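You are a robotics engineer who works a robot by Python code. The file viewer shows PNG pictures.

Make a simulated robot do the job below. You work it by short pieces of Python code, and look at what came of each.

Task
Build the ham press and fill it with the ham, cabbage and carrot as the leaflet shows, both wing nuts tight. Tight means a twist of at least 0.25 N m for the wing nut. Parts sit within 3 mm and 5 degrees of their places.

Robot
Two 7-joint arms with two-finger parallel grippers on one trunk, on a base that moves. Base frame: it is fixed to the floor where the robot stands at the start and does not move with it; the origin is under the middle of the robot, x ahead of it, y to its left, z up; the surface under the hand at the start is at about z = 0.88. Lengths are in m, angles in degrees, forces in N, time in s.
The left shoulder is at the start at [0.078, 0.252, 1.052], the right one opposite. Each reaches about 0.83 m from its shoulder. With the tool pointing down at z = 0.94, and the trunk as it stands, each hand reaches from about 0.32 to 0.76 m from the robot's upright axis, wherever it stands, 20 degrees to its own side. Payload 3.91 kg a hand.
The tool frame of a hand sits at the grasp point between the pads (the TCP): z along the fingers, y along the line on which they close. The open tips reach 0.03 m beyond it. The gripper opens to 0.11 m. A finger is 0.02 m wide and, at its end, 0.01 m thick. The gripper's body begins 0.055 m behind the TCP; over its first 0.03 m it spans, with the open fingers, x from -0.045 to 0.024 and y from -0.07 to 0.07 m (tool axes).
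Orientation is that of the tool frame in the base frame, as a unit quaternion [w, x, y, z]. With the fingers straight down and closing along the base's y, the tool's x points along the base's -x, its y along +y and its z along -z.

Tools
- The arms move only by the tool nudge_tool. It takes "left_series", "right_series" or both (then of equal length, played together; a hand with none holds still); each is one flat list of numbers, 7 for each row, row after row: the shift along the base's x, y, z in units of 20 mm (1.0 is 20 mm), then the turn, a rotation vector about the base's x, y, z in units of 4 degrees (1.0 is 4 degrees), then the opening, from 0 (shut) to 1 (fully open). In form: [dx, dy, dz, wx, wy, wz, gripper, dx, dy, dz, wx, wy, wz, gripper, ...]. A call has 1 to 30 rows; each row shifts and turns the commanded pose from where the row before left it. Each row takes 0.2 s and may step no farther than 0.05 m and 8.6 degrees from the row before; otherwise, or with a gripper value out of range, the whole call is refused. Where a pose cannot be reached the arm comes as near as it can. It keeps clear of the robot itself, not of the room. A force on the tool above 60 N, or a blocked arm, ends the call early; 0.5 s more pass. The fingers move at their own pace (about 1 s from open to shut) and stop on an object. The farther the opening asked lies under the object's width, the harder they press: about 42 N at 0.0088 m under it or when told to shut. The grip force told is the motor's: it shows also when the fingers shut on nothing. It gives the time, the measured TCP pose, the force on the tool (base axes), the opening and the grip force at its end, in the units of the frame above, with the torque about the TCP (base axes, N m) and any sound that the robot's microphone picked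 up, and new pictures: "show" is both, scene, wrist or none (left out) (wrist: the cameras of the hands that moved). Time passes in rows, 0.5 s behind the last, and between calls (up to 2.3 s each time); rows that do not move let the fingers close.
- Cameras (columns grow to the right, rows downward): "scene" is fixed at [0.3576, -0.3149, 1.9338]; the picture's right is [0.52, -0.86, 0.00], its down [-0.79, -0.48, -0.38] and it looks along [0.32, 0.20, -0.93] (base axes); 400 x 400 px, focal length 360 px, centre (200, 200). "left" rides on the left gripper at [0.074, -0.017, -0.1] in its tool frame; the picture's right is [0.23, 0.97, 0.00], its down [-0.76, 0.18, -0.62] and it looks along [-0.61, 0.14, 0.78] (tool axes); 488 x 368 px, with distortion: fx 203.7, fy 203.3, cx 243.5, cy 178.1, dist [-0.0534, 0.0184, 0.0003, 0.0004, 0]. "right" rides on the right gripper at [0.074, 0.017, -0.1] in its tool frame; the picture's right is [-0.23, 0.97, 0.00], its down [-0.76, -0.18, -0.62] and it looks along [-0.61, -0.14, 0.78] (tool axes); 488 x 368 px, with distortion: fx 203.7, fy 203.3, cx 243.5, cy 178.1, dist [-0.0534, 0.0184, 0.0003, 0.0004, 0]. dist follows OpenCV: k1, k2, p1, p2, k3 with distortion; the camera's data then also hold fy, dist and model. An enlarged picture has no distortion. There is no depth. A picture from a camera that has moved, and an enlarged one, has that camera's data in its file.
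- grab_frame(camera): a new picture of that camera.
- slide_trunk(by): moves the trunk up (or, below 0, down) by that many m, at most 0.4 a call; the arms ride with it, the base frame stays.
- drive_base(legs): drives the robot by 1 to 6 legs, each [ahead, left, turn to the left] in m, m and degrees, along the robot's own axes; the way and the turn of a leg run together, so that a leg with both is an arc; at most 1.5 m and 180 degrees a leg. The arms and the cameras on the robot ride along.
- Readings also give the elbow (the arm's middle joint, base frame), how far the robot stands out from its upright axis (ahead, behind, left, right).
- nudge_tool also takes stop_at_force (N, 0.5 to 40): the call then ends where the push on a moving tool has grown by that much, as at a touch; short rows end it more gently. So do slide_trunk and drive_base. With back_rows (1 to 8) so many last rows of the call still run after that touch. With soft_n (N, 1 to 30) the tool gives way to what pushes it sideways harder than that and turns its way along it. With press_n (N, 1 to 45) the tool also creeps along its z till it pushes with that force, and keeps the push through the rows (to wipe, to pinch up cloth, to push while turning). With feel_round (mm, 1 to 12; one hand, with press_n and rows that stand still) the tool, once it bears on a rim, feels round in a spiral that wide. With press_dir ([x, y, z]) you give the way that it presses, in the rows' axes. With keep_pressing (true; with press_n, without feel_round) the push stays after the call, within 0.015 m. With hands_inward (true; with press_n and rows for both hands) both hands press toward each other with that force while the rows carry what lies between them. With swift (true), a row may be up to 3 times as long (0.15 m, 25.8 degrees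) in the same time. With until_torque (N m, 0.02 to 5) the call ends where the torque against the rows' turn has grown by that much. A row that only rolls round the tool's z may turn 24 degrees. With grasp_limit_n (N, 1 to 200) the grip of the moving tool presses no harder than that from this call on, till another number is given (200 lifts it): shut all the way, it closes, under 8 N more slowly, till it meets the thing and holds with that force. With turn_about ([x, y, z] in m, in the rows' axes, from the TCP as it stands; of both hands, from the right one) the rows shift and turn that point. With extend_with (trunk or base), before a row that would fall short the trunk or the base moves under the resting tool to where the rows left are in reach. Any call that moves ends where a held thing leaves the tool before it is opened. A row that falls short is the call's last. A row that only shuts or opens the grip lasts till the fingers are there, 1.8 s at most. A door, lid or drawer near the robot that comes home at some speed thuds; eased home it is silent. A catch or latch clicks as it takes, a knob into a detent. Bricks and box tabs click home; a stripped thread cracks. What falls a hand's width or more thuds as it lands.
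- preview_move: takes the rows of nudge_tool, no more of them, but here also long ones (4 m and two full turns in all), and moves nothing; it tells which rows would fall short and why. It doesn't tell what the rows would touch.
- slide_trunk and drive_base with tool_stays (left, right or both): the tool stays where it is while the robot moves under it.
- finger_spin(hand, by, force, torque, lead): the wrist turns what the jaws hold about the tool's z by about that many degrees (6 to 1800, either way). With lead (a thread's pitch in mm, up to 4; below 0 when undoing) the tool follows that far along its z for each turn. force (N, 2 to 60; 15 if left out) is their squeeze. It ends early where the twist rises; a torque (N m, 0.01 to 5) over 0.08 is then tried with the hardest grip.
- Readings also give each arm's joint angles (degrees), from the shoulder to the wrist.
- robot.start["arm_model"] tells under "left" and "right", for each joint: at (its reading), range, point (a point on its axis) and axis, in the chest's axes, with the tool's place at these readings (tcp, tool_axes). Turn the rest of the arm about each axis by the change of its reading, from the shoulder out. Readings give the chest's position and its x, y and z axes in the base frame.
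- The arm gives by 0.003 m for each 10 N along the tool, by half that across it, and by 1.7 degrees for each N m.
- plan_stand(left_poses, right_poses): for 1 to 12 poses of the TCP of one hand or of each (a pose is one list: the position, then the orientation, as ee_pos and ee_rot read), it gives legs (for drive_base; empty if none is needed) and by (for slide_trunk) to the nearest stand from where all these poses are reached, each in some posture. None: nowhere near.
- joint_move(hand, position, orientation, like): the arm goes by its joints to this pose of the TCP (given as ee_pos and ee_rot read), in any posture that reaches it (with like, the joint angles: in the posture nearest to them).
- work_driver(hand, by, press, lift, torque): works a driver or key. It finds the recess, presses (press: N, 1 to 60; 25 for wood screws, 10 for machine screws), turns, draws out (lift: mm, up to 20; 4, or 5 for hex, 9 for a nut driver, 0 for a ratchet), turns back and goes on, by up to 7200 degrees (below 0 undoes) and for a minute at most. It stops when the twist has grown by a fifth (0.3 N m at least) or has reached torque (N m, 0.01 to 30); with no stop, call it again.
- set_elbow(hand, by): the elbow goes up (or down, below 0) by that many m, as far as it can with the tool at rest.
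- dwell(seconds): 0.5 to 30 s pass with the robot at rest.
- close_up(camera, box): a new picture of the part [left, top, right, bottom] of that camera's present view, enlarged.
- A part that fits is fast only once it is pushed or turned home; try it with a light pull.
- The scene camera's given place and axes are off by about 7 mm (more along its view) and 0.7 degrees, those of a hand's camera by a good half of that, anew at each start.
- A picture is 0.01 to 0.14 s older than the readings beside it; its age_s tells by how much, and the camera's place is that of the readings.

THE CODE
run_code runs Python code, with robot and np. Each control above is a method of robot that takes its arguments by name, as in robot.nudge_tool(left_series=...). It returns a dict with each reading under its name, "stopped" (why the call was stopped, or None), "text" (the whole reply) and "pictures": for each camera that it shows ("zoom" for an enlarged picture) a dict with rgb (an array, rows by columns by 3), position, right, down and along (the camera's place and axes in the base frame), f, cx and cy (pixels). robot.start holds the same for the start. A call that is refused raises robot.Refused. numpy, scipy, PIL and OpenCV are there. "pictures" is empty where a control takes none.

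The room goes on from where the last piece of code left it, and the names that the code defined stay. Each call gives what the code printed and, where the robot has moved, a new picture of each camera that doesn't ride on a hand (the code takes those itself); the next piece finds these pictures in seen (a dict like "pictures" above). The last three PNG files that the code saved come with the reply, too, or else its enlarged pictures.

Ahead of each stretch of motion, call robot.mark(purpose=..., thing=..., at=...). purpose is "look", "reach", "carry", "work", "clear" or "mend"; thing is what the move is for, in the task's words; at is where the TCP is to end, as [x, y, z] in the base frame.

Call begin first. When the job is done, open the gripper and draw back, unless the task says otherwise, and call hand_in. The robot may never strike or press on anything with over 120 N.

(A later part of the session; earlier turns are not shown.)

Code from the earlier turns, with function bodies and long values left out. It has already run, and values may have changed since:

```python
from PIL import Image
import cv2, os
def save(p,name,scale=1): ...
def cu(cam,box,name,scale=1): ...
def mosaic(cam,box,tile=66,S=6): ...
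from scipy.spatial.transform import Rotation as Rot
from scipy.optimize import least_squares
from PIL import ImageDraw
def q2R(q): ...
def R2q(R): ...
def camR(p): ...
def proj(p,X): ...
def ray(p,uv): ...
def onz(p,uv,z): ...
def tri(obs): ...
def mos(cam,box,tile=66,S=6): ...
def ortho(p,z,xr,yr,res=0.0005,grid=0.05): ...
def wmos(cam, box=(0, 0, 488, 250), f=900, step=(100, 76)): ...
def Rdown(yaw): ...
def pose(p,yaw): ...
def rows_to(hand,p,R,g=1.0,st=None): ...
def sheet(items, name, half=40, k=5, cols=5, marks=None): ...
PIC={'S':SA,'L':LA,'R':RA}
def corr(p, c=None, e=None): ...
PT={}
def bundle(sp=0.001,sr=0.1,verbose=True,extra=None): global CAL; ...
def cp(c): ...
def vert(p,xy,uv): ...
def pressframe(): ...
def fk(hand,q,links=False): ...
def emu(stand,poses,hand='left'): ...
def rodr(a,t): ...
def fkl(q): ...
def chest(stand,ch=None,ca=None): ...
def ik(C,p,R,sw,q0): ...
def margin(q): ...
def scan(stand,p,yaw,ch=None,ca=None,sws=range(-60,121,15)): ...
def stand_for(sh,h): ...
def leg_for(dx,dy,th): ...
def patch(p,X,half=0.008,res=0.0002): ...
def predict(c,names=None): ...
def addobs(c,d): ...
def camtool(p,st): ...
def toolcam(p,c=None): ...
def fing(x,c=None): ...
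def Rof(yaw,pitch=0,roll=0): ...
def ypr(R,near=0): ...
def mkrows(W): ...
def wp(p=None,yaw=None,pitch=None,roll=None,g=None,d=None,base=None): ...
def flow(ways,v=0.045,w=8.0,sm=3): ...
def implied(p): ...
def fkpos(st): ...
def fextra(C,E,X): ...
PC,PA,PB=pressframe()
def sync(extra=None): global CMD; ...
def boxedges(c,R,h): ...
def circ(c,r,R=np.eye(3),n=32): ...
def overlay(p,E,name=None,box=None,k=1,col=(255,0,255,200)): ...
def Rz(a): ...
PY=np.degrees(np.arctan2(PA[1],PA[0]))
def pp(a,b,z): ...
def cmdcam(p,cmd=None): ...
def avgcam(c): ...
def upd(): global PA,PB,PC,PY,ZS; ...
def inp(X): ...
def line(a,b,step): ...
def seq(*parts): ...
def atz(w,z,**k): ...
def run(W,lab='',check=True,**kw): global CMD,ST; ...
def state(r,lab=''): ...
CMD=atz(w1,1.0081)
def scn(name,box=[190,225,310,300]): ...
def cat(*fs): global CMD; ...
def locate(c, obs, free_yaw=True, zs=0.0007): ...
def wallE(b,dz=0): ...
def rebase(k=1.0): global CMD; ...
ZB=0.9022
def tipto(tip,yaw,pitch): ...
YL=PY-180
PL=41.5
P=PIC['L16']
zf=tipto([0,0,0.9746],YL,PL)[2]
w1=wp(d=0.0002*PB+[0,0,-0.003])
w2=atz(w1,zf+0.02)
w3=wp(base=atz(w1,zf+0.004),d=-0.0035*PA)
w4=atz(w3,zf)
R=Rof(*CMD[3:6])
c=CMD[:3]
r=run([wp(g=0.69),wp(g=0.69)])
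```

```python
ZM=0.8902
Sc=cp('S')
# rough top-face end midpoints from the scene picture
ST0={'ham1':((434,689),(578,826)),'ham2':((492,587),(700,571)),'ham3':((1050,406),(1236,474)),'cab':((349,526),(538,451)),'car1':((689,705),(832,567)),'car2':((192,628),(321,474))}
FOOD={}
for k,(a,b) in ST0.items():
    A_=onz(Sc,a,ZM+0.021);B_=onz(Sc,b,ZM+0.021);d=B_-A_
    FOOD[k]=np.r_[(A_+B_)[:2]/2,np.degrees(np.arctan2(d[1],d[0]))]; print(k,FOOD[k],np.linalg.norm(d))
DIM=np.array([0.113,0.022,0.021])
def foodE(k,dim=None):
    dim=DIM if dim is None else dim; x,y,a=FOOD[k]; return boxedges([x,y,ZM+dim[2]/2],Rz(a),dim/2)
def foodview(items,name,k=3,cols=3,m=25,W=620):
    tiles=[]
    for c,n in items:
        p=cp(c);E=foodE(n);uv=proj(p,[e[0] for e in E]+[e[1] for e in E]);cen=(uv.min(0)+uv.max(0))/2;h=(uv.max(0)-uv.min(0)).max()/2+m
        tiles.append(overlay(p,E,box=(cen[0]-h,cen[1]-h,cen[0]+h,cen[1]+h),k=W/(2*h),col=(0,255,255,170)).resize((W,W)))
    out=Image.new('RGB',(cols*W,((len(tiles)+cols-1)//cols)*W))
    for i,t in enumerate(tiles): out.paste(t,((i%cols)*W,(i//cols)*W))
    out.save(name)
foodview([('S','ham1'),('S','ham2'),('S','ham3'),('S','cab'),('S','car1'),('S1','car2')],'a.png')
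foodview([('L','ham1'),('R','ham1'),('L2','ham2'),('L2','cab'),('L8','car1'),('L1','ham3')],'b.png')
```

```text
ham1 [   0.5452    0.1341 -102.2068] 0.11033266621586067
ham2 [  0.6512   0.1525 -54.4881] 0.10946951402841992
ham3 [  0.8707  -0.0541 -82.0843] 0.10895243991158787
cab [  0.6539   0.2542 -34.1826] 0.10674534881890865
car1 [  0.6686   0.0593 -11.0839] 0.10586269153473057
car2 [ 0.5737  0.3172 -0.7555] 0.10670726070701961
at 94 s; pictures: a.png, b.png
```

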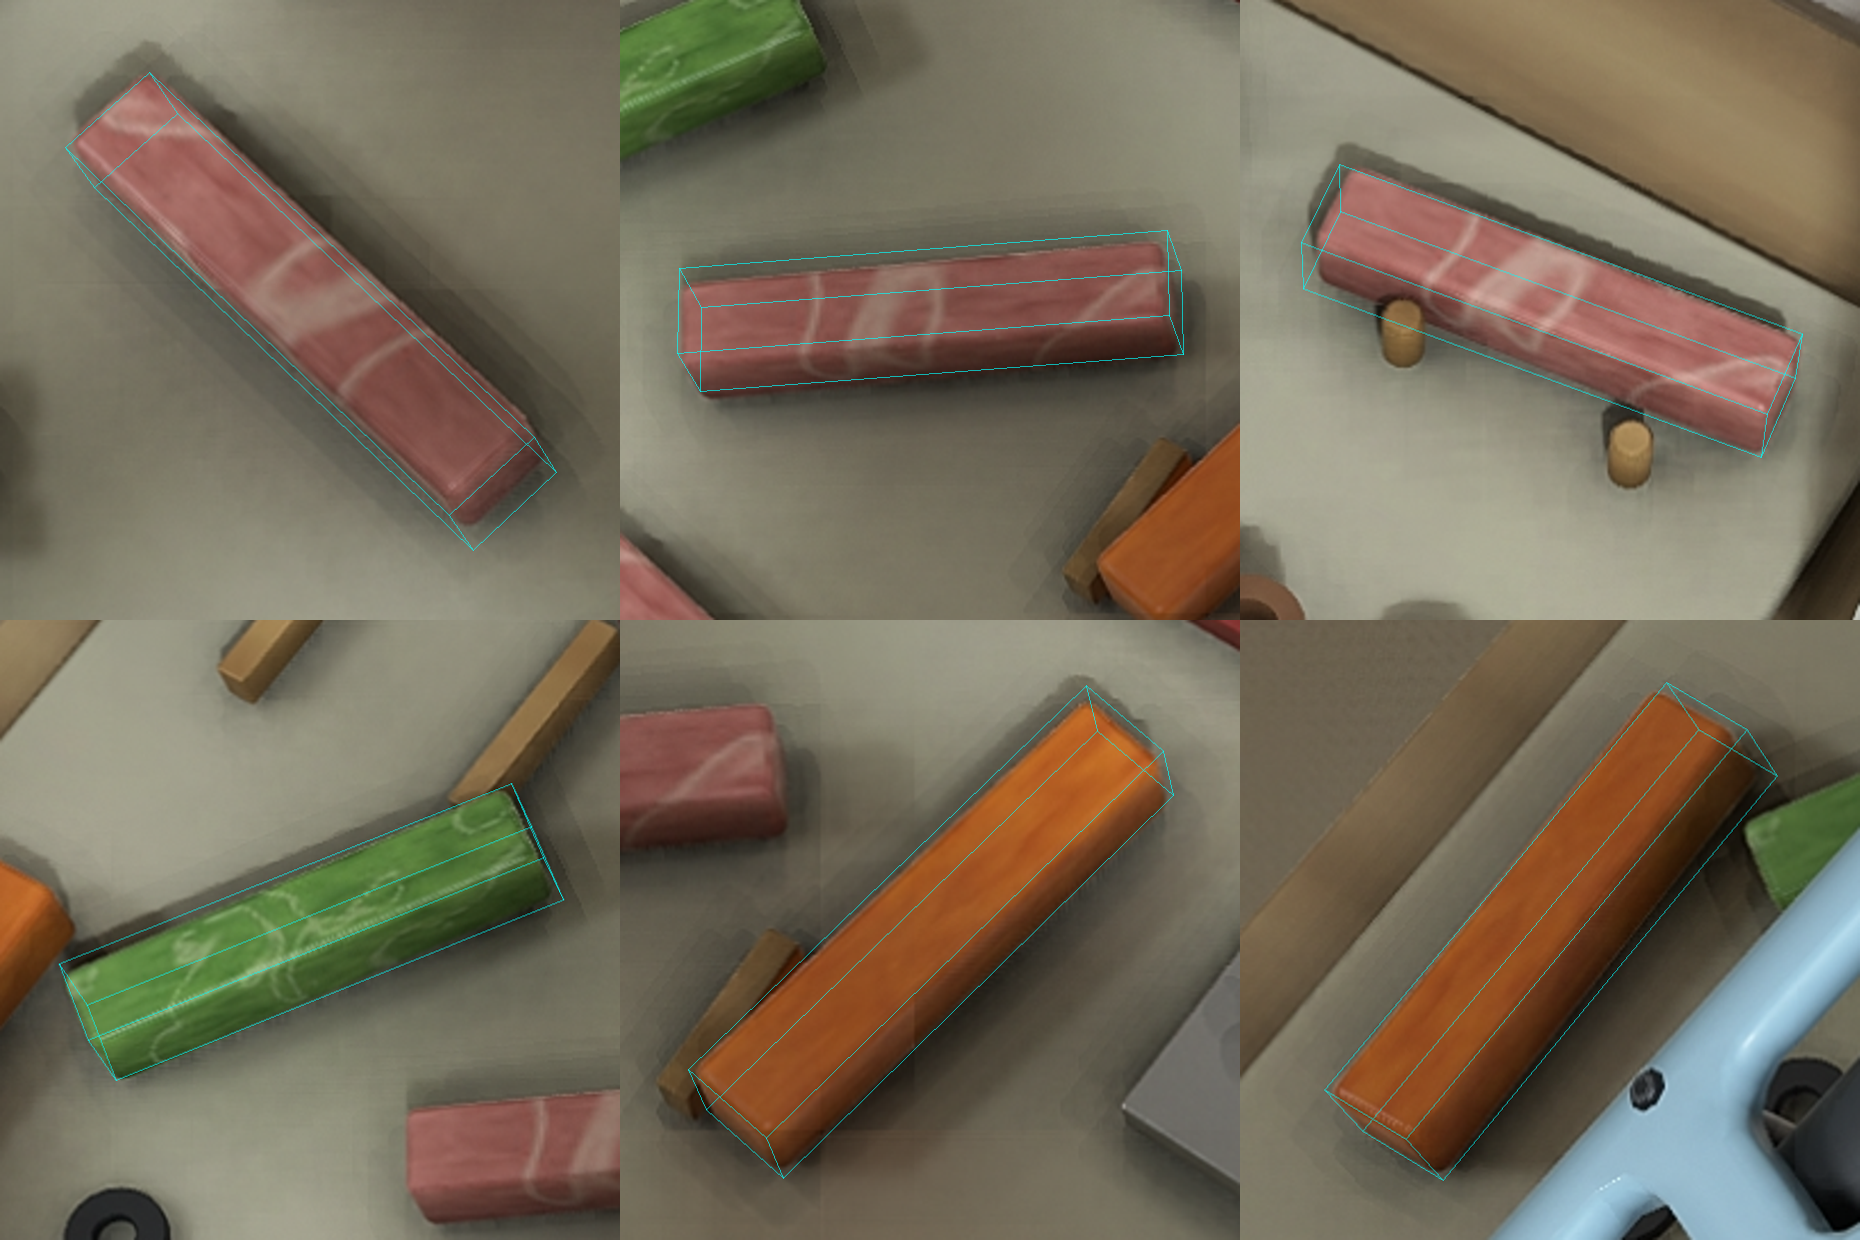

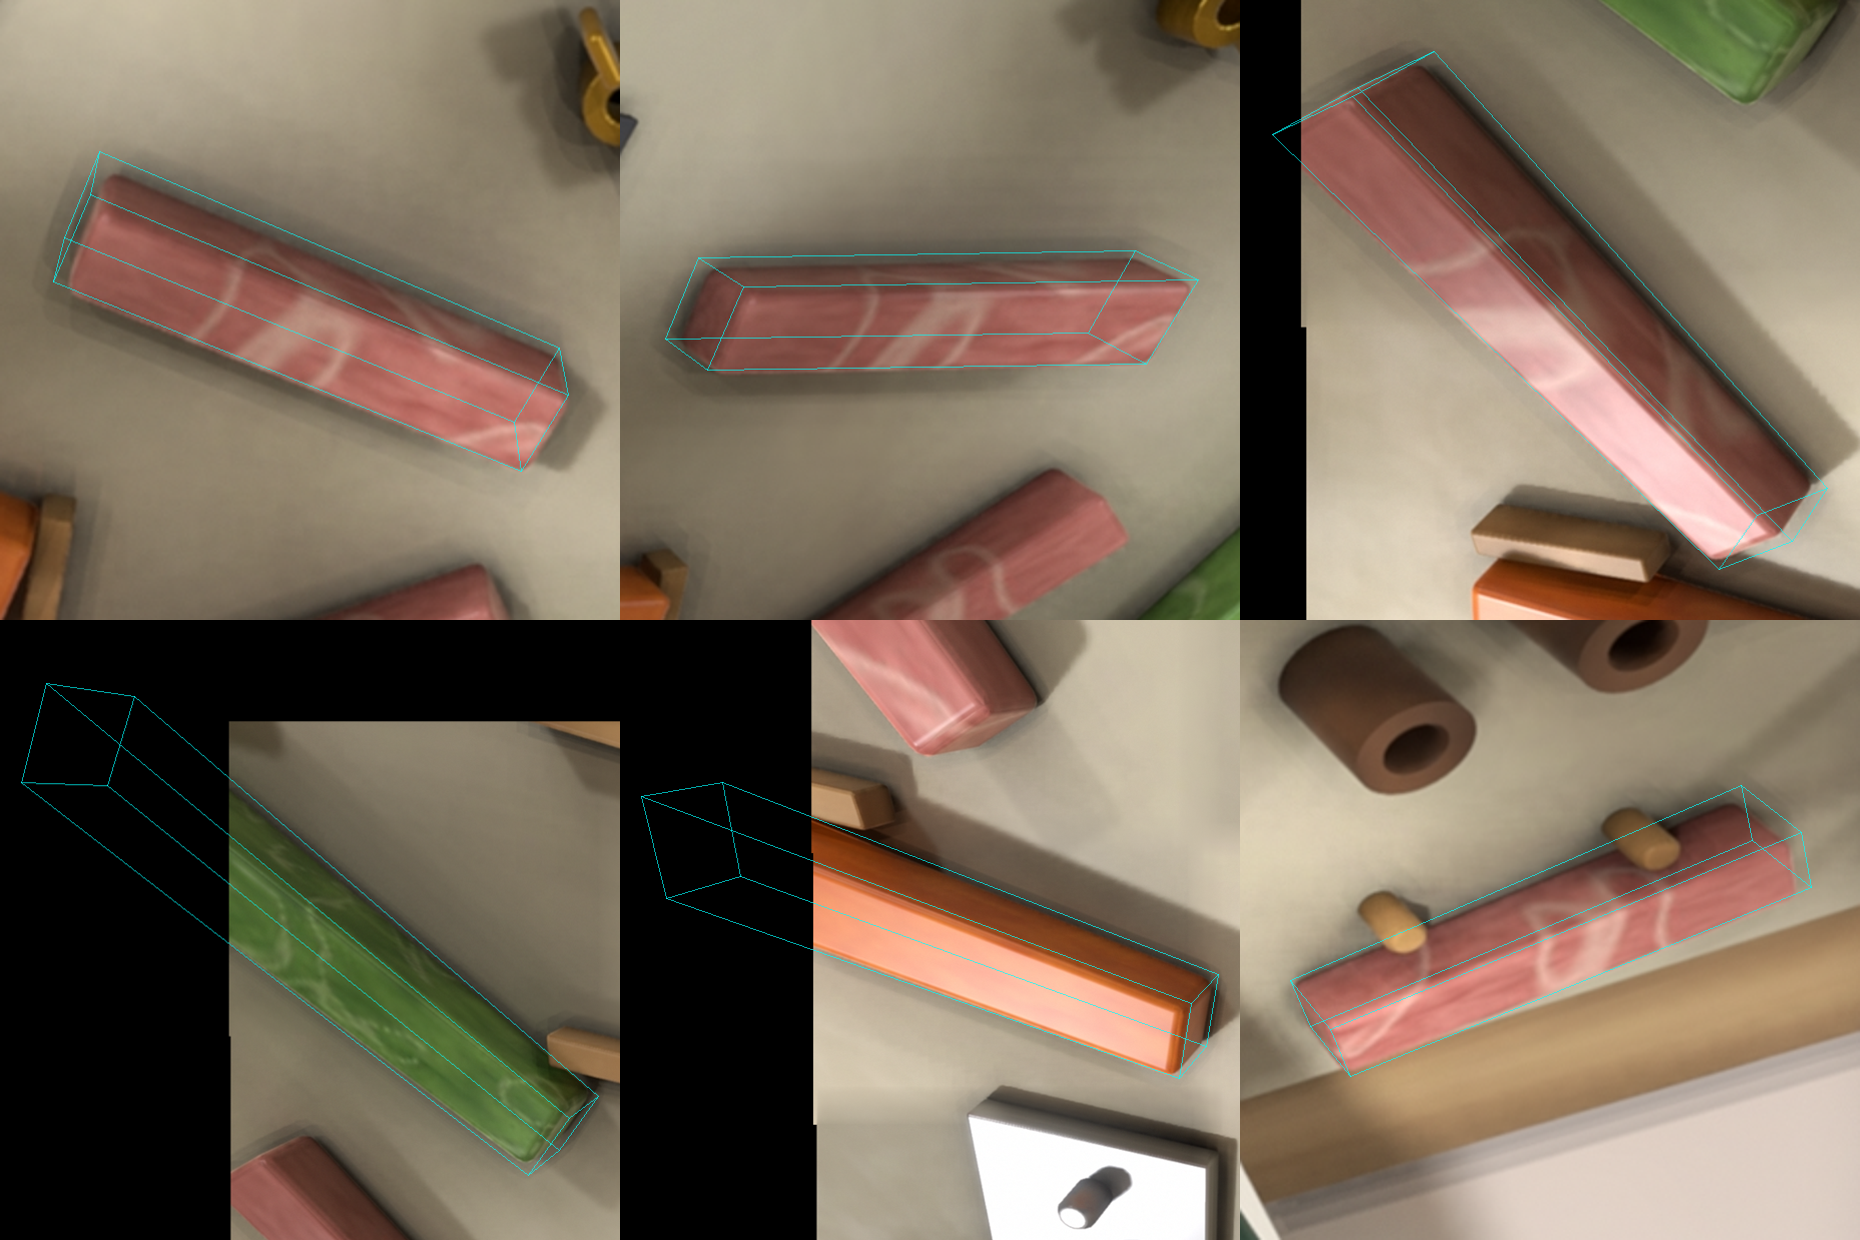

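```python
from scipy.spatial import ConvexHull
def chroma(im,kind):
    f=np.asarray(im).astype(np.float32); s=f.sum(2)+15; r,g,b=f[...,0]/s,f[...,1]/s,f[...,2]/s
    return {'ham':r-g-0.5*np.abs(g-b),'car':r-b-0.25*(g-b),'cab':g-0.5*(r+b)}[kind]
DIRS=np.array([[i,j,k] for i in(0,.5,1) for j in(0,.5,1) for k in(0,.5,1) if i+j+k>0]);DIRS/=np.linalg.norm(DIRS,axis=1)[:,None];DIRS=np.unique(DIRS.round(4),axis=0)
SG=np.array([[i,j,k] for i in(-1,1) for j in(-1,1) for k in(-1,1)])
def rbox(c,R,dim,r): return (SG[:,None,:]*((np.array(dim)/2-r)+r*DIRS)[None]).reshape(-1,3)@R.T+c
def edgepts(p,V,kind,rng=10,step=6):
    uv=proj(p,V);h=ConvexHull(uv);poly=uv[h.vertices];ch=cv2.GaussianBlur(chroma(p['rgb'],kind),(0,0),0.8);H,W=ch.shape;out=[]
    from scipy.ndimage import map_coordinates as mc
    thr={'ham':0.035,'car':0.12,'cab':0.06}[kind]
    for a,b in zip(poly,np.roll(poly,-1,0)):
        L_=np.linalg.norm(b-a)
        if L_<step: continue
        n=np.array([(b-a)[1],-(b-a)[0]])/L_
        if n@(a-poly.mean(0))<0:n=-n
        for t in np.arange(step/2,L_,step):
            x=a+(b-a)*t/L_; s=np.arange(-rng,rng+.1,.25); Q=x+s[:,None]*n
            if Q.min()<8 or (Q[:,0]>W-3).any() or (Q[:,1]>H-3).any(): continue
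            v=mc(ch,[Q[:,1]-.5,Q[:,0]-.5],order=1); dv=v[:-8]-v[8:]; i=dv.argmax()
            if dv[i]>thr and 0<i<len(dv)-1: out.append(Q[i+4])
    return np.array(out).reshape(-1,2)
def hulldist(p,V,Q):
    h=ConvexHull(proj(p,V)); return (Q@h.equations[:,:2].T+h.equations[:,2]).max(1)
VIEWS={'ham1':['S','L','R'],'ham2':['S','L','R','L2'],'ham3':['S','L1'],'cab':['S','L','R','L2'],'car1':['S','L','L8'],'car2':['S1']}
ks=list(VIEWS); x=np.r_[0.110,0.021,0.021,0.002,np.concatenate([FOOD[k]*[1,1,0.001] for k in ks])]
def Vof(x,i): return rbox([x[4+3*i],x[5+3*i],ZM+x[2]/2],Rz(x[6+3*i]*1000),x[:3],x[3])
CP={c:cp(c) for v in VIEWS.values() for c in v}
for it in range(3):
    Q={(k,c):edgepts(CP[c],Vof(x,i),k[:3],rng=(12,7,5)[it]) for i,k in enumerate(ks) for c in VIEWS[k]}
    s=least_squares(lambda x:np.concatenate([hulldist(CP[c],Vof(x,i),Q[k,c]) for i,k in enumerate(ks) for c in VIEWS[k] if len(Q[k,c])]),x,x_scale=1e-3,loss='cauchy',f_scale=1.0); x=s.x
    print(x[:4]*1000,np.median(np.abs(s.fun)),len(s.fun))
for i,k in enumerate(ks): FOOD[k]=x[4+3*i:7+3*i]*[1,1,1000]; print(k,FOOD[k])
DIM=x[:3].copy(); FR=x[3]
foodview([('S','ham1'),('L','ham1'),('L2','ham2'),('S','cab'),('L8','car1'),('S1','car2')],'a.png',W=520)
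```

```text
[111.2457  21.3726  20.8497   1.9663] 0.262901714717259 1390
[111.2284  21.3275  20.8455   1.9146] 0.2630800623457219 1402
[111.2214  21.3141  20.8444   1.8998] 0.25357903252644576 1403
ham1 [   0.5473    0.1361 -101.7589]
ham2 [  0.6491   0.1519 -53.7424]
ham3 [  0.8721  -0.0554 -83.6807]
cab [  0.6529   0.2543 -32.8276]
car1 [  0.6679   0.0588 -11.7571]
car2 [0.5728 0.3184 0.7947]
at 94 s; pictures: a.png
```

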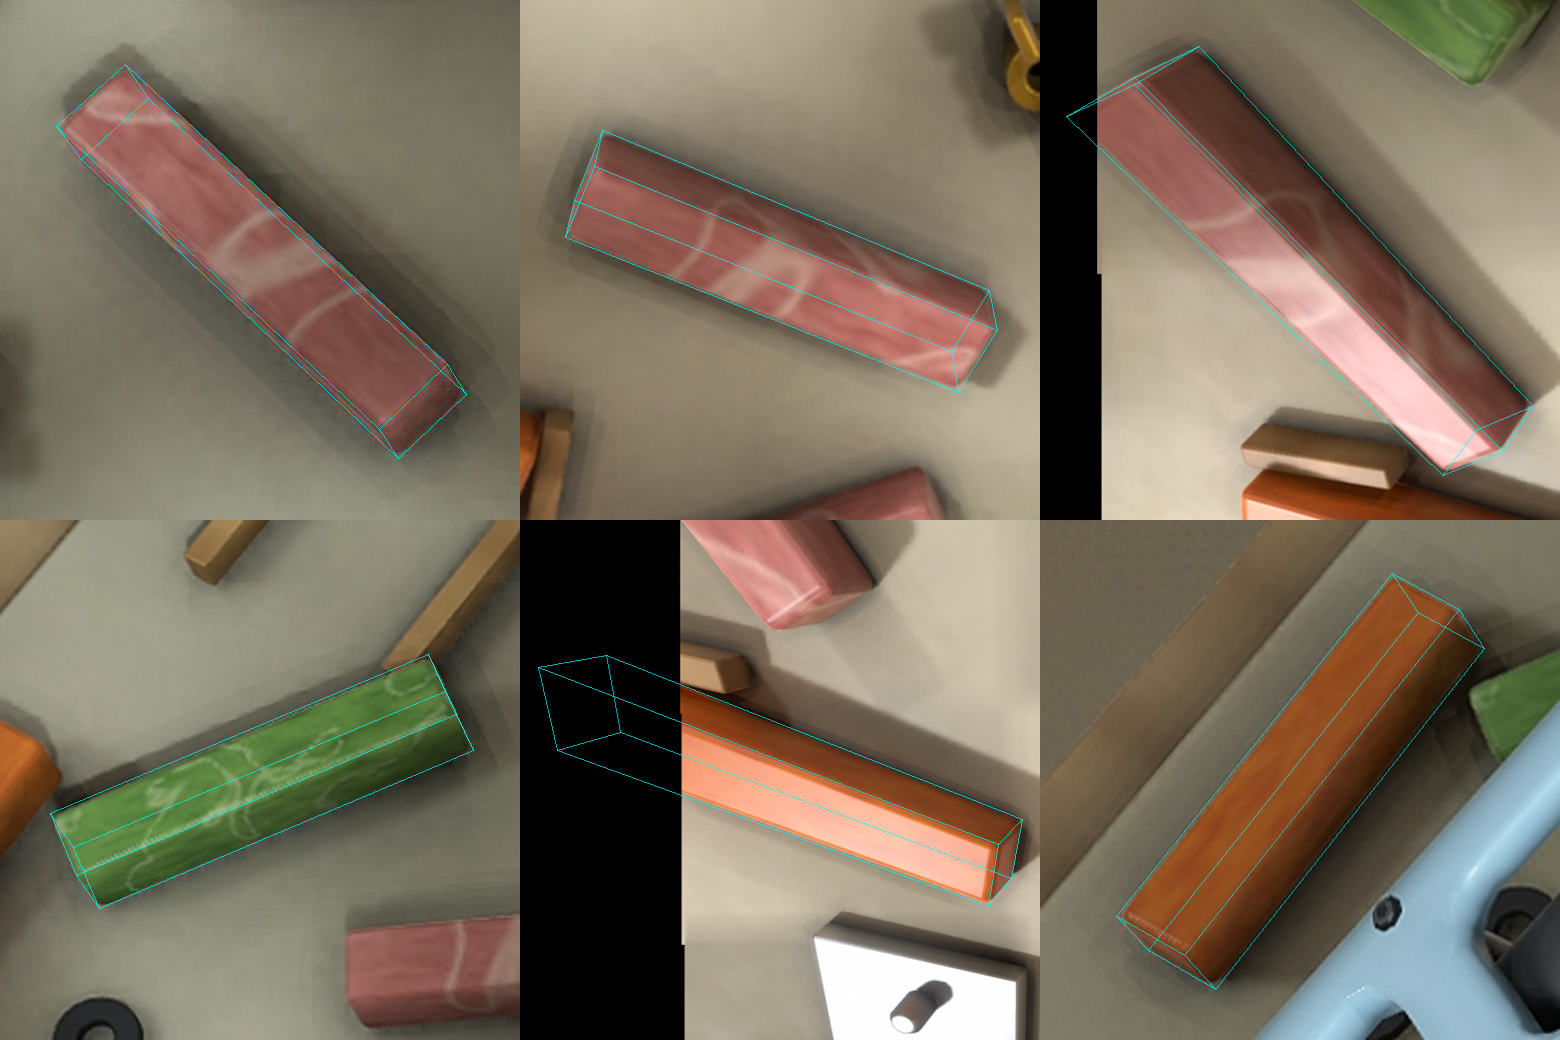

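```python
def onplane(p,uv,n,d):
    r=ray(p,uv); n=np.array(n,float); return p['position']+r*(d-p['position']@n)/(r@n)
tc=toolcam(PIC['L4'])
for x0 in (0.0098,0.007):
    print(x0,[np.round(onplane(tc,uv,[1,0,0],x0)[1:]*1000,1).tolist() for uv in [(643,642),(600,632),(580,645),(566,680),(560,722),(540,726),(530,760),(515,830),(493,955),(472,975),(637,960)]])
    print(x0,[np.round(onplane(tc,uv,[1,0,0],x0)[1:]*1000,1).tolist() for uv in [(703,655),(725,657),(743,675),(750,720),(755,758),(790,772),(800,830),(815,900),(836,1015),(857,1030),(697,1010)]])
p=cp('S9'); Image.fromarray(p['rgb']).crop((440,170,620,440)).resize((900,1350),Image.BICUBIC).save('a.png')
```

```text
0.0098 [[-3.7, 30.3], [-10.6, 30.7], [-13.4, 25.1], [-14.7, 13.9], [-14.6, 2.8], [-17.0, 0.9], [-17.4, -7.0], [-17.6, -20.8], [-17.3, -39.7], [-18.8, -42.5], [-3.4, -37.5]]
0.0098 [[6.1, 30.0], [9.8, 30.9], [12.4, 26.0], [12.4, 12.8], [12.3, 3.0], [17.1, 1.1], [16.9, -11.5], [17.0, -24.1], [16.8, -40.8], [18.7, -42.3], [2.5, -42.7]]
0.007 [[-3.2, 35.9], [-10.4, 36.3], [-13.3, 30.5], [-14.6, 18.8], [-14.5, 7.2], [-17.1, 5.2], [-17.5, -3.1], [-17.7, -17.5], [-17.4, -37.1], [-19.0, -40.1], [-2.9, -34.8]]
0.007 [[7.0, 35.6], [10.9, 36.5], [13.6, 31.4], [13.6, 17.6], [13.5, 7.4], [18.5, 5.5], [18.3, -7.7], [18.4, -20.9], [18.2, -38.2], [20.2, -39.8], [3.3, -40.3]]
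at 94 s; pictures: a.png
```

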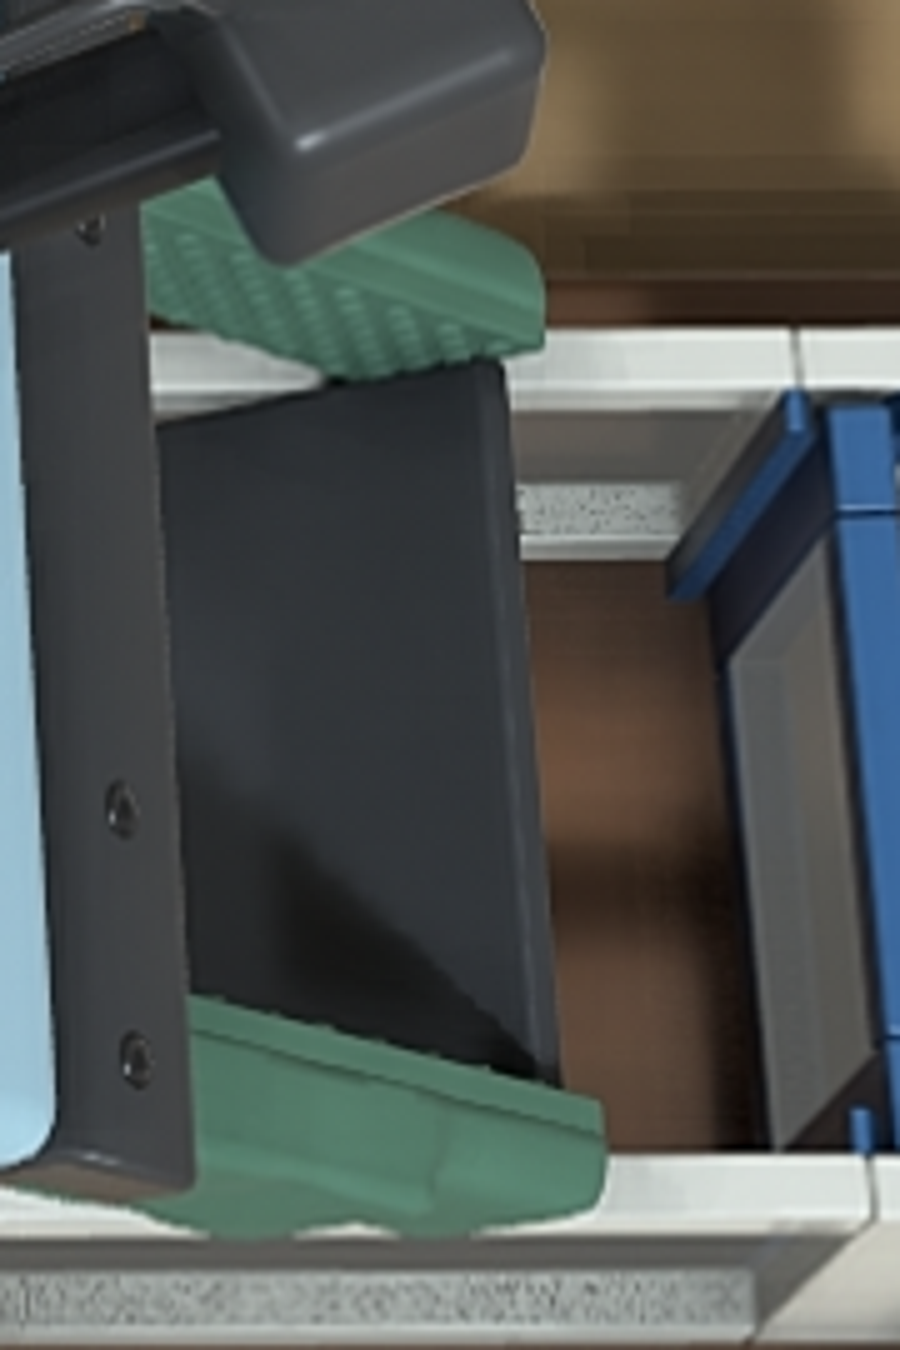

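```python
f=FOOD['ham1']; ZG=ZM+0.021-0.0055+0.03
robot.mark(purpose='reach',thing='ham',at=[f[0],f[1],ZG])
r=run(flow([wp(d=[0,0,0.06]),wp([0.66,-0.22,1.08],-215,15,g=0.55),wp([0.62,0.02,1.05],-140,0,g=0.4),wp([f[0],f[1],1.0],f[2]-3,0,g=0.33),wp([f[0],f[1],0.965],f[2],0,g=0.33)])); rebase(0.7)
def fitstrip(views,c,R,kind,free=(0,1,5),prior=(0.003,0.003,0.003,2,2,2),rngs=(16,9,5),name=None,k=1.0,masks=None):
    # fit a strip (centre c, axes R) to outlines; free: indices into (dx,dy,dz,rx,ry,rz) in the strip's axes
    x=np.zeros(6); free=list(free); sc=np.array([1,1,1,1000,1000,1000.])
    def pose_(x): return c+R@x[:3],R@Rot.from_rotvec(np.radians(x[3:]*1000)).as_matrix()
    def V(x): return rbox(*pose_(x),DIM,FR)
    for rg in rngs:
        Q=[edgepts(p,V(x),kind,rng=rg*(p['f']/900 if p.get('cam')!='scene' else 0.5)) for p in views]
        Q=[q[~green(p,q)] if len(q) and p.get('cam')!='scene' else q for p,q in zip(views,Q)]
        def f(y):
            z=x.copy();z[free]=y
            return np.r_[np.concatenate([hulldist(p,V(z),q) for p,q in zip(views,Q) if len(q)]),y*sc[free]/np.array(prior)[free]]
        s=least_squares(f,x[free],x_scale=1e-3,loss='cauchy',f_scale=1.5); x[free]=s.x
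    c2,R2=pose_(x); print('  strip fit d(mm,deg)',np.round(x*1000,2),'n',[len(q) for q in Q],'med',np.round(np.median(np.abs(s.fun)),2))
    if name:
        im=overlay(views[0],boxedges(c2,R2,DIM/2),None,k=k,col=(0,255,255,170)); d=ImageDraw.Draw(im)
        for q in Q[0]*k: d.point([q[0],q[1]],fill=(255,255,0))
        im.save(name)
    return c2,R2
def green(p,q):
    # outline points next to a finger or the hand's body are not the strip's own
    f=np.asarray(p['rgb']).astype(np.float32); m=((f[...,1]>f[...,0]*1.12)&(f[...,2]>f[...,0]*0.95)&(f[...,1]>f[...,2])).astype(np.uint8)
    m=cv2.dilate(cv2.morphologyEx(m,cv2.MORPH_OPEN,np.ones((5,5))),np.ones((15,15))); return m[q[:,1].astype(int),q[:,0].astype(int)]>0
def look(n,box=(130,0,370,230),**k):
    PIC[n]=wmos('left',box,**k); avgcam(n); return cp(n)
P=look('L18')
c,R=fitstrip([P],np.r_[f[:2],ZM+0.0105],Rz(f[2]),'ham',name='a.png'); print(c,np.degrees(np.arctan2(R[1,0],R[0,0])))
save(scn('S10'),'b.png',2)
```

```text
t 99.1 | pos [0.548  0.135  0.9655] inpress [-427.5  181.7  965.4] err [ 0.5 -1.   0.4] ypr [-102.1   -0.2   -0. ] F(a,b,z) [ 0.6 -0.2  0.6] M [-0.03 -0.02 -0.02] w 0.0371 gf 0.1 q [90, 124, -85, 143, 87, -73, -40] elbz 1.2492
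  rebase [ 0.5 -1.3  0.7] [-0.24 -0.22 -0.15]
  strip fit d(mm,deg) [-0.08 -0.05  0.    0.    0.    0.01] n [202] med 0.72
[0.5473 0.1362 0.9007] -101.74590717837017
at 99 s; pictures: scene, a.png, b.png
```

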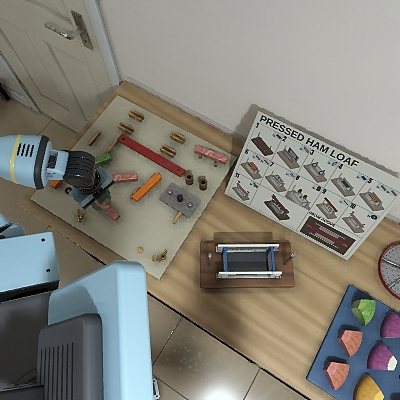

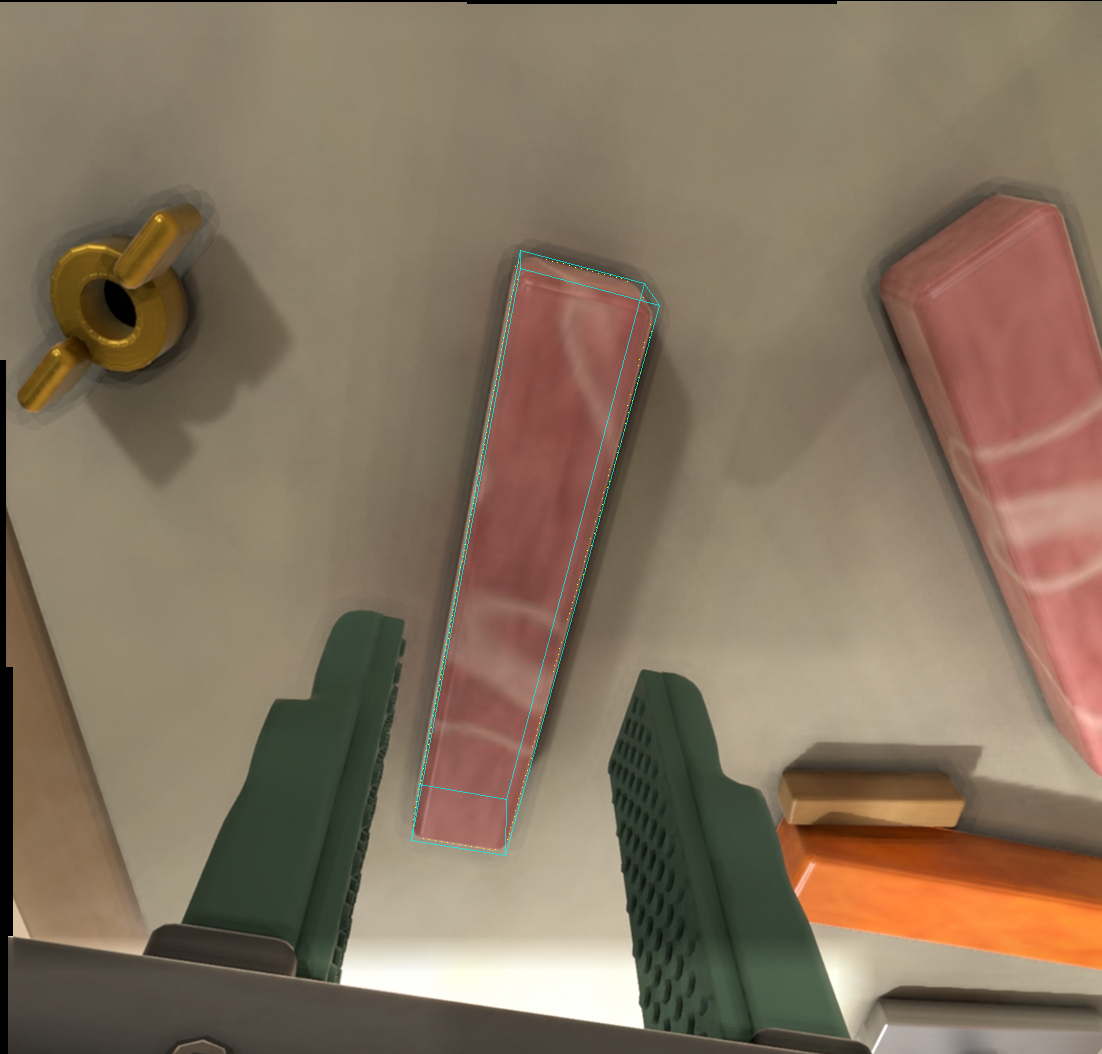

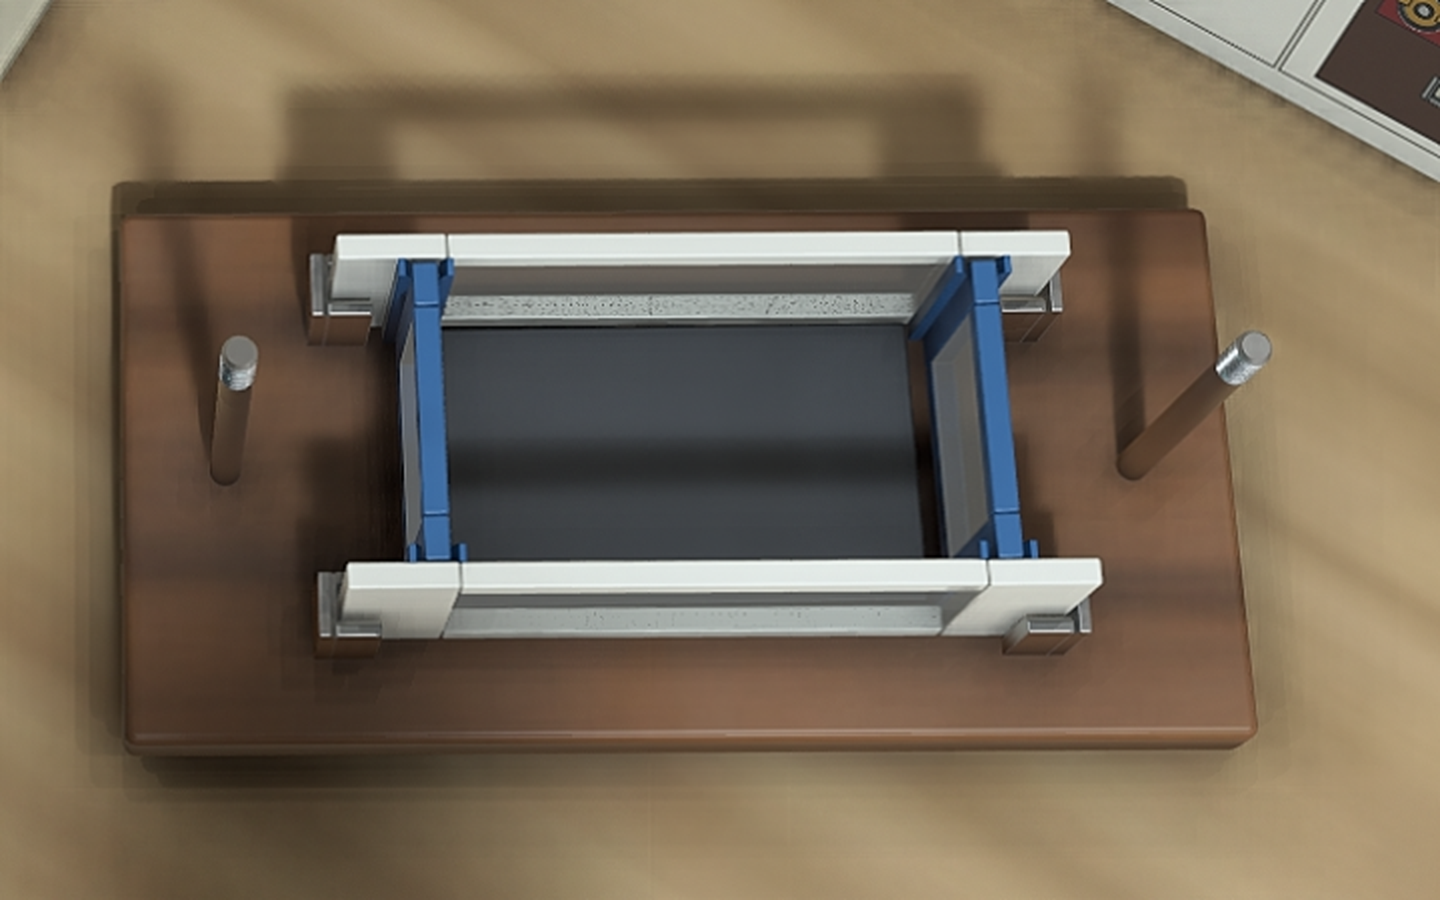

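```python
r=run(flow([wp([c[0],c[1],ZG],-101.6,g=0.28)],v=0.012,sm=2)); rebase(0.7)
W=[wp(p=[c[0],c[1],ZG],g=0)] if abs(CMD[2]-ZG)>0.0006 else [wp(g=0)]
r=run(W+([wp(base=W[0])]*4 if abs(CMD[2]-ZG)>0.0006 else []),grasp_limit_n=10)
P=look('L19'); tc=toolcam(PIC['L19'])
ci,Ri=fitstrip([tc],np.array([0,0,0.035]),np.eye(3),'ham',free=(0,1,2,5),name='a.png'); print(ci)
```

```text
t 100.3 | pos [0.5481 0.1362 0.9349] inpress [-428.   182.4  934.5] err [ 0.9 -0.3 -1.2] ypr [-101.7   -0.1    0.1] F(a,b,z) [ 0.1 -1.1  0.1] M [ 0.01  0.01 -0.01] w 0.0311 gf 0.1 q [88, 121, -90, 142, 81, -68, -38] elbz 1.2418
  rebase [ 1.4 -0.3 -0.8] [ 0.03 -0.14 -0.07]
 t 101.2 | pos [0.5482 0.1363 0.9348] inpress [-428.3  182.8  934.5] err [ 0.2  0.3 -0.6] ypr [-101.7   -0.1    0.1] F(a,b,z) [ 0.1  0.2 -0.1] M [ 0.03 -0.02  0.01] w 0.0218 gf 8.3 q [88, 121, -90, 142, 81, -68, -38] elbz 1.2462
  strip fit d(mm,deg) [-0.1   0.01 -0.53  0.    0.    0.37] n [142] med 0.44
[-0.0001  0.      0.0345]
at 101 s; pictures: scene, a.png
```

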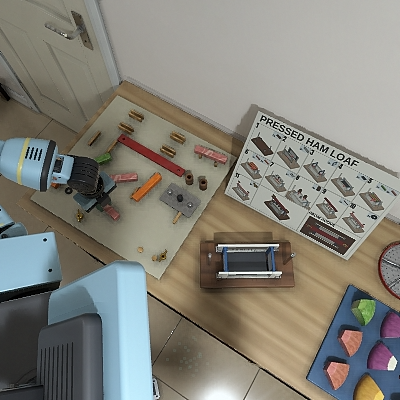

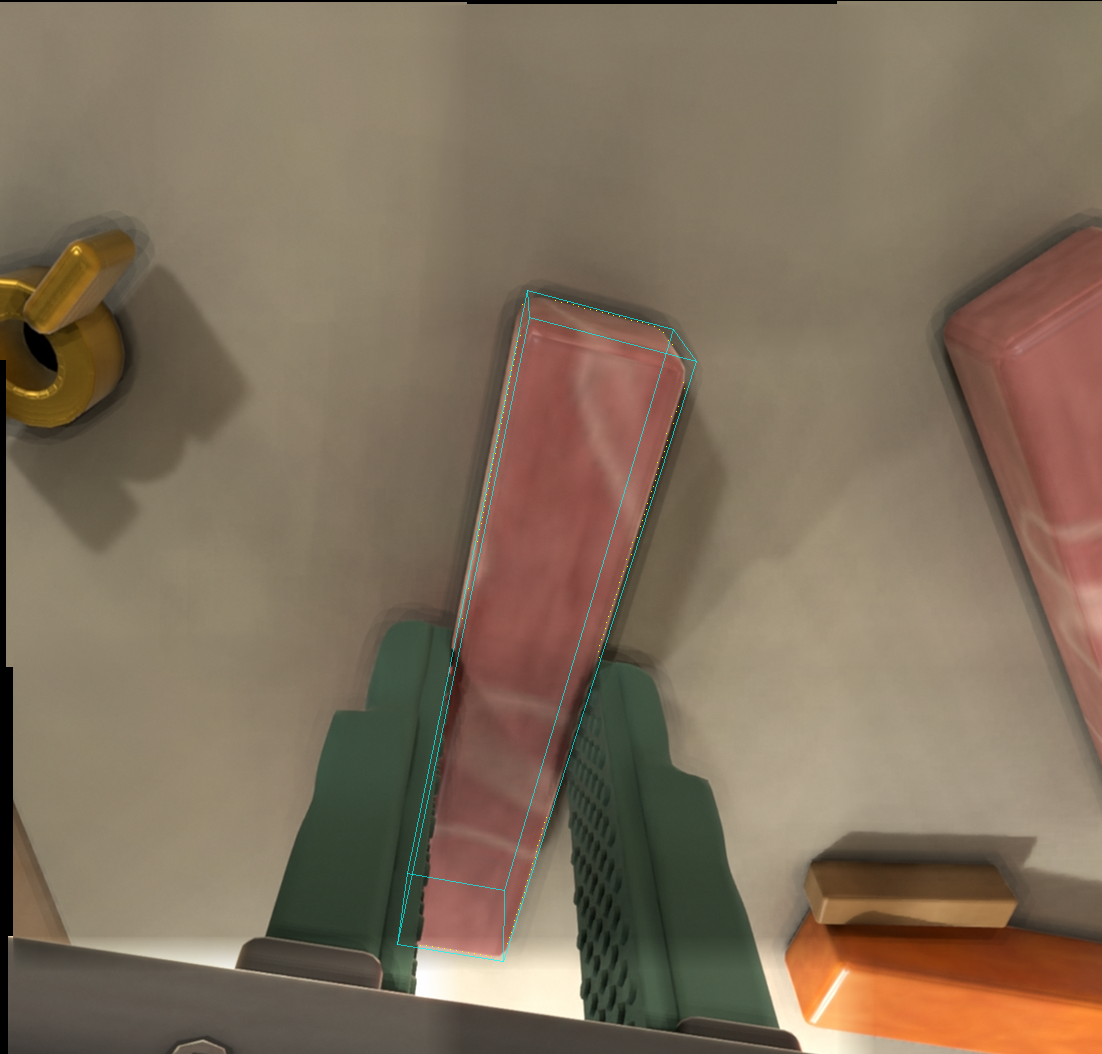

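```python
def tip2tcp(tip,yaw,pitch,roll): return np.array(tip)-0.03*Rof(yaw,pitch,roll)[:,2]
def wtip(a,b,z,roll=0,yaw=None,g=None):
    yaw=PY if yaw is None else yaw
    return wp(tip2tcp(pp(a,b,z),yaw,0,roll),yaw,0,roll,g)
print(Rof(PY,0,-25)[:,2]@PB)
robot.mark(purpose='carry',thing='ham',at=[float(v) for v in wtip(0,0.0148,0.9262,-25)[:3]])
W=flow([wp(d=[0.005,0,0.05]),wp([0.63,0.0,1.035],-88),wtip(-0.03,0.11,1.02,-12,PY-4),wtip(0,0.012,1.015,-25),wtip(0,0.0077,0.987,-25)],v=0.04,w=7)
r=run(W); rebase(0.7)
P=look('L20',(100,0,400,230)); tc=toolcam(PIC['L20'])
ci,Ri=fitstrip([tc],np.array([0,0,0.0345]),np.eye(3),'ham',free=(0,1,2,5)); print(ci)
def boxE(): 
    E=[]
    for a,b in [('w1Lo','w1Li'),('w1Li','w1Ri'),('w1Ri','w1Ro'),('w1Ro','w1Lo'),('w2Lo','w2Li'),('w2Li','w2Ri'),('w2Ri','w2Ro'),('w2Ro','w2Lo')]: E.append((PT[a],PT[b]))
    return E
overlay(P,boxE(),'a.png',k=1.2)
save(scn('S10'),'b.png',2)
```

```text
0.4226182617406995
 t 105.2 | pos [ 0.6057 -0.3276  1.0135] inpress [  -0.8   -5.6 1013.3] err [-1.   0.3 -0.9] ypr [-59.2   0.1 -25. ] F(a,b,z) [ 0.3 -0.5 -1.3] M [-0.05  0.02  0.01] w 0.0218 gf 8.4 q [119, 23, -100, 91, 80, -102, 48] elbz 1.2191
  rebase [-0.8 -0.2 -0.7] [ 0.02  0.04 -0.26]
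  strip fit d(mm,deg) [ 0.32 -0.99 -3.66  0.    0.    0.12] n [148] med 0.7
[ 0.0003 -0.001   0.0308]
at 105 s; pictures: scene, a.png, b.png
```

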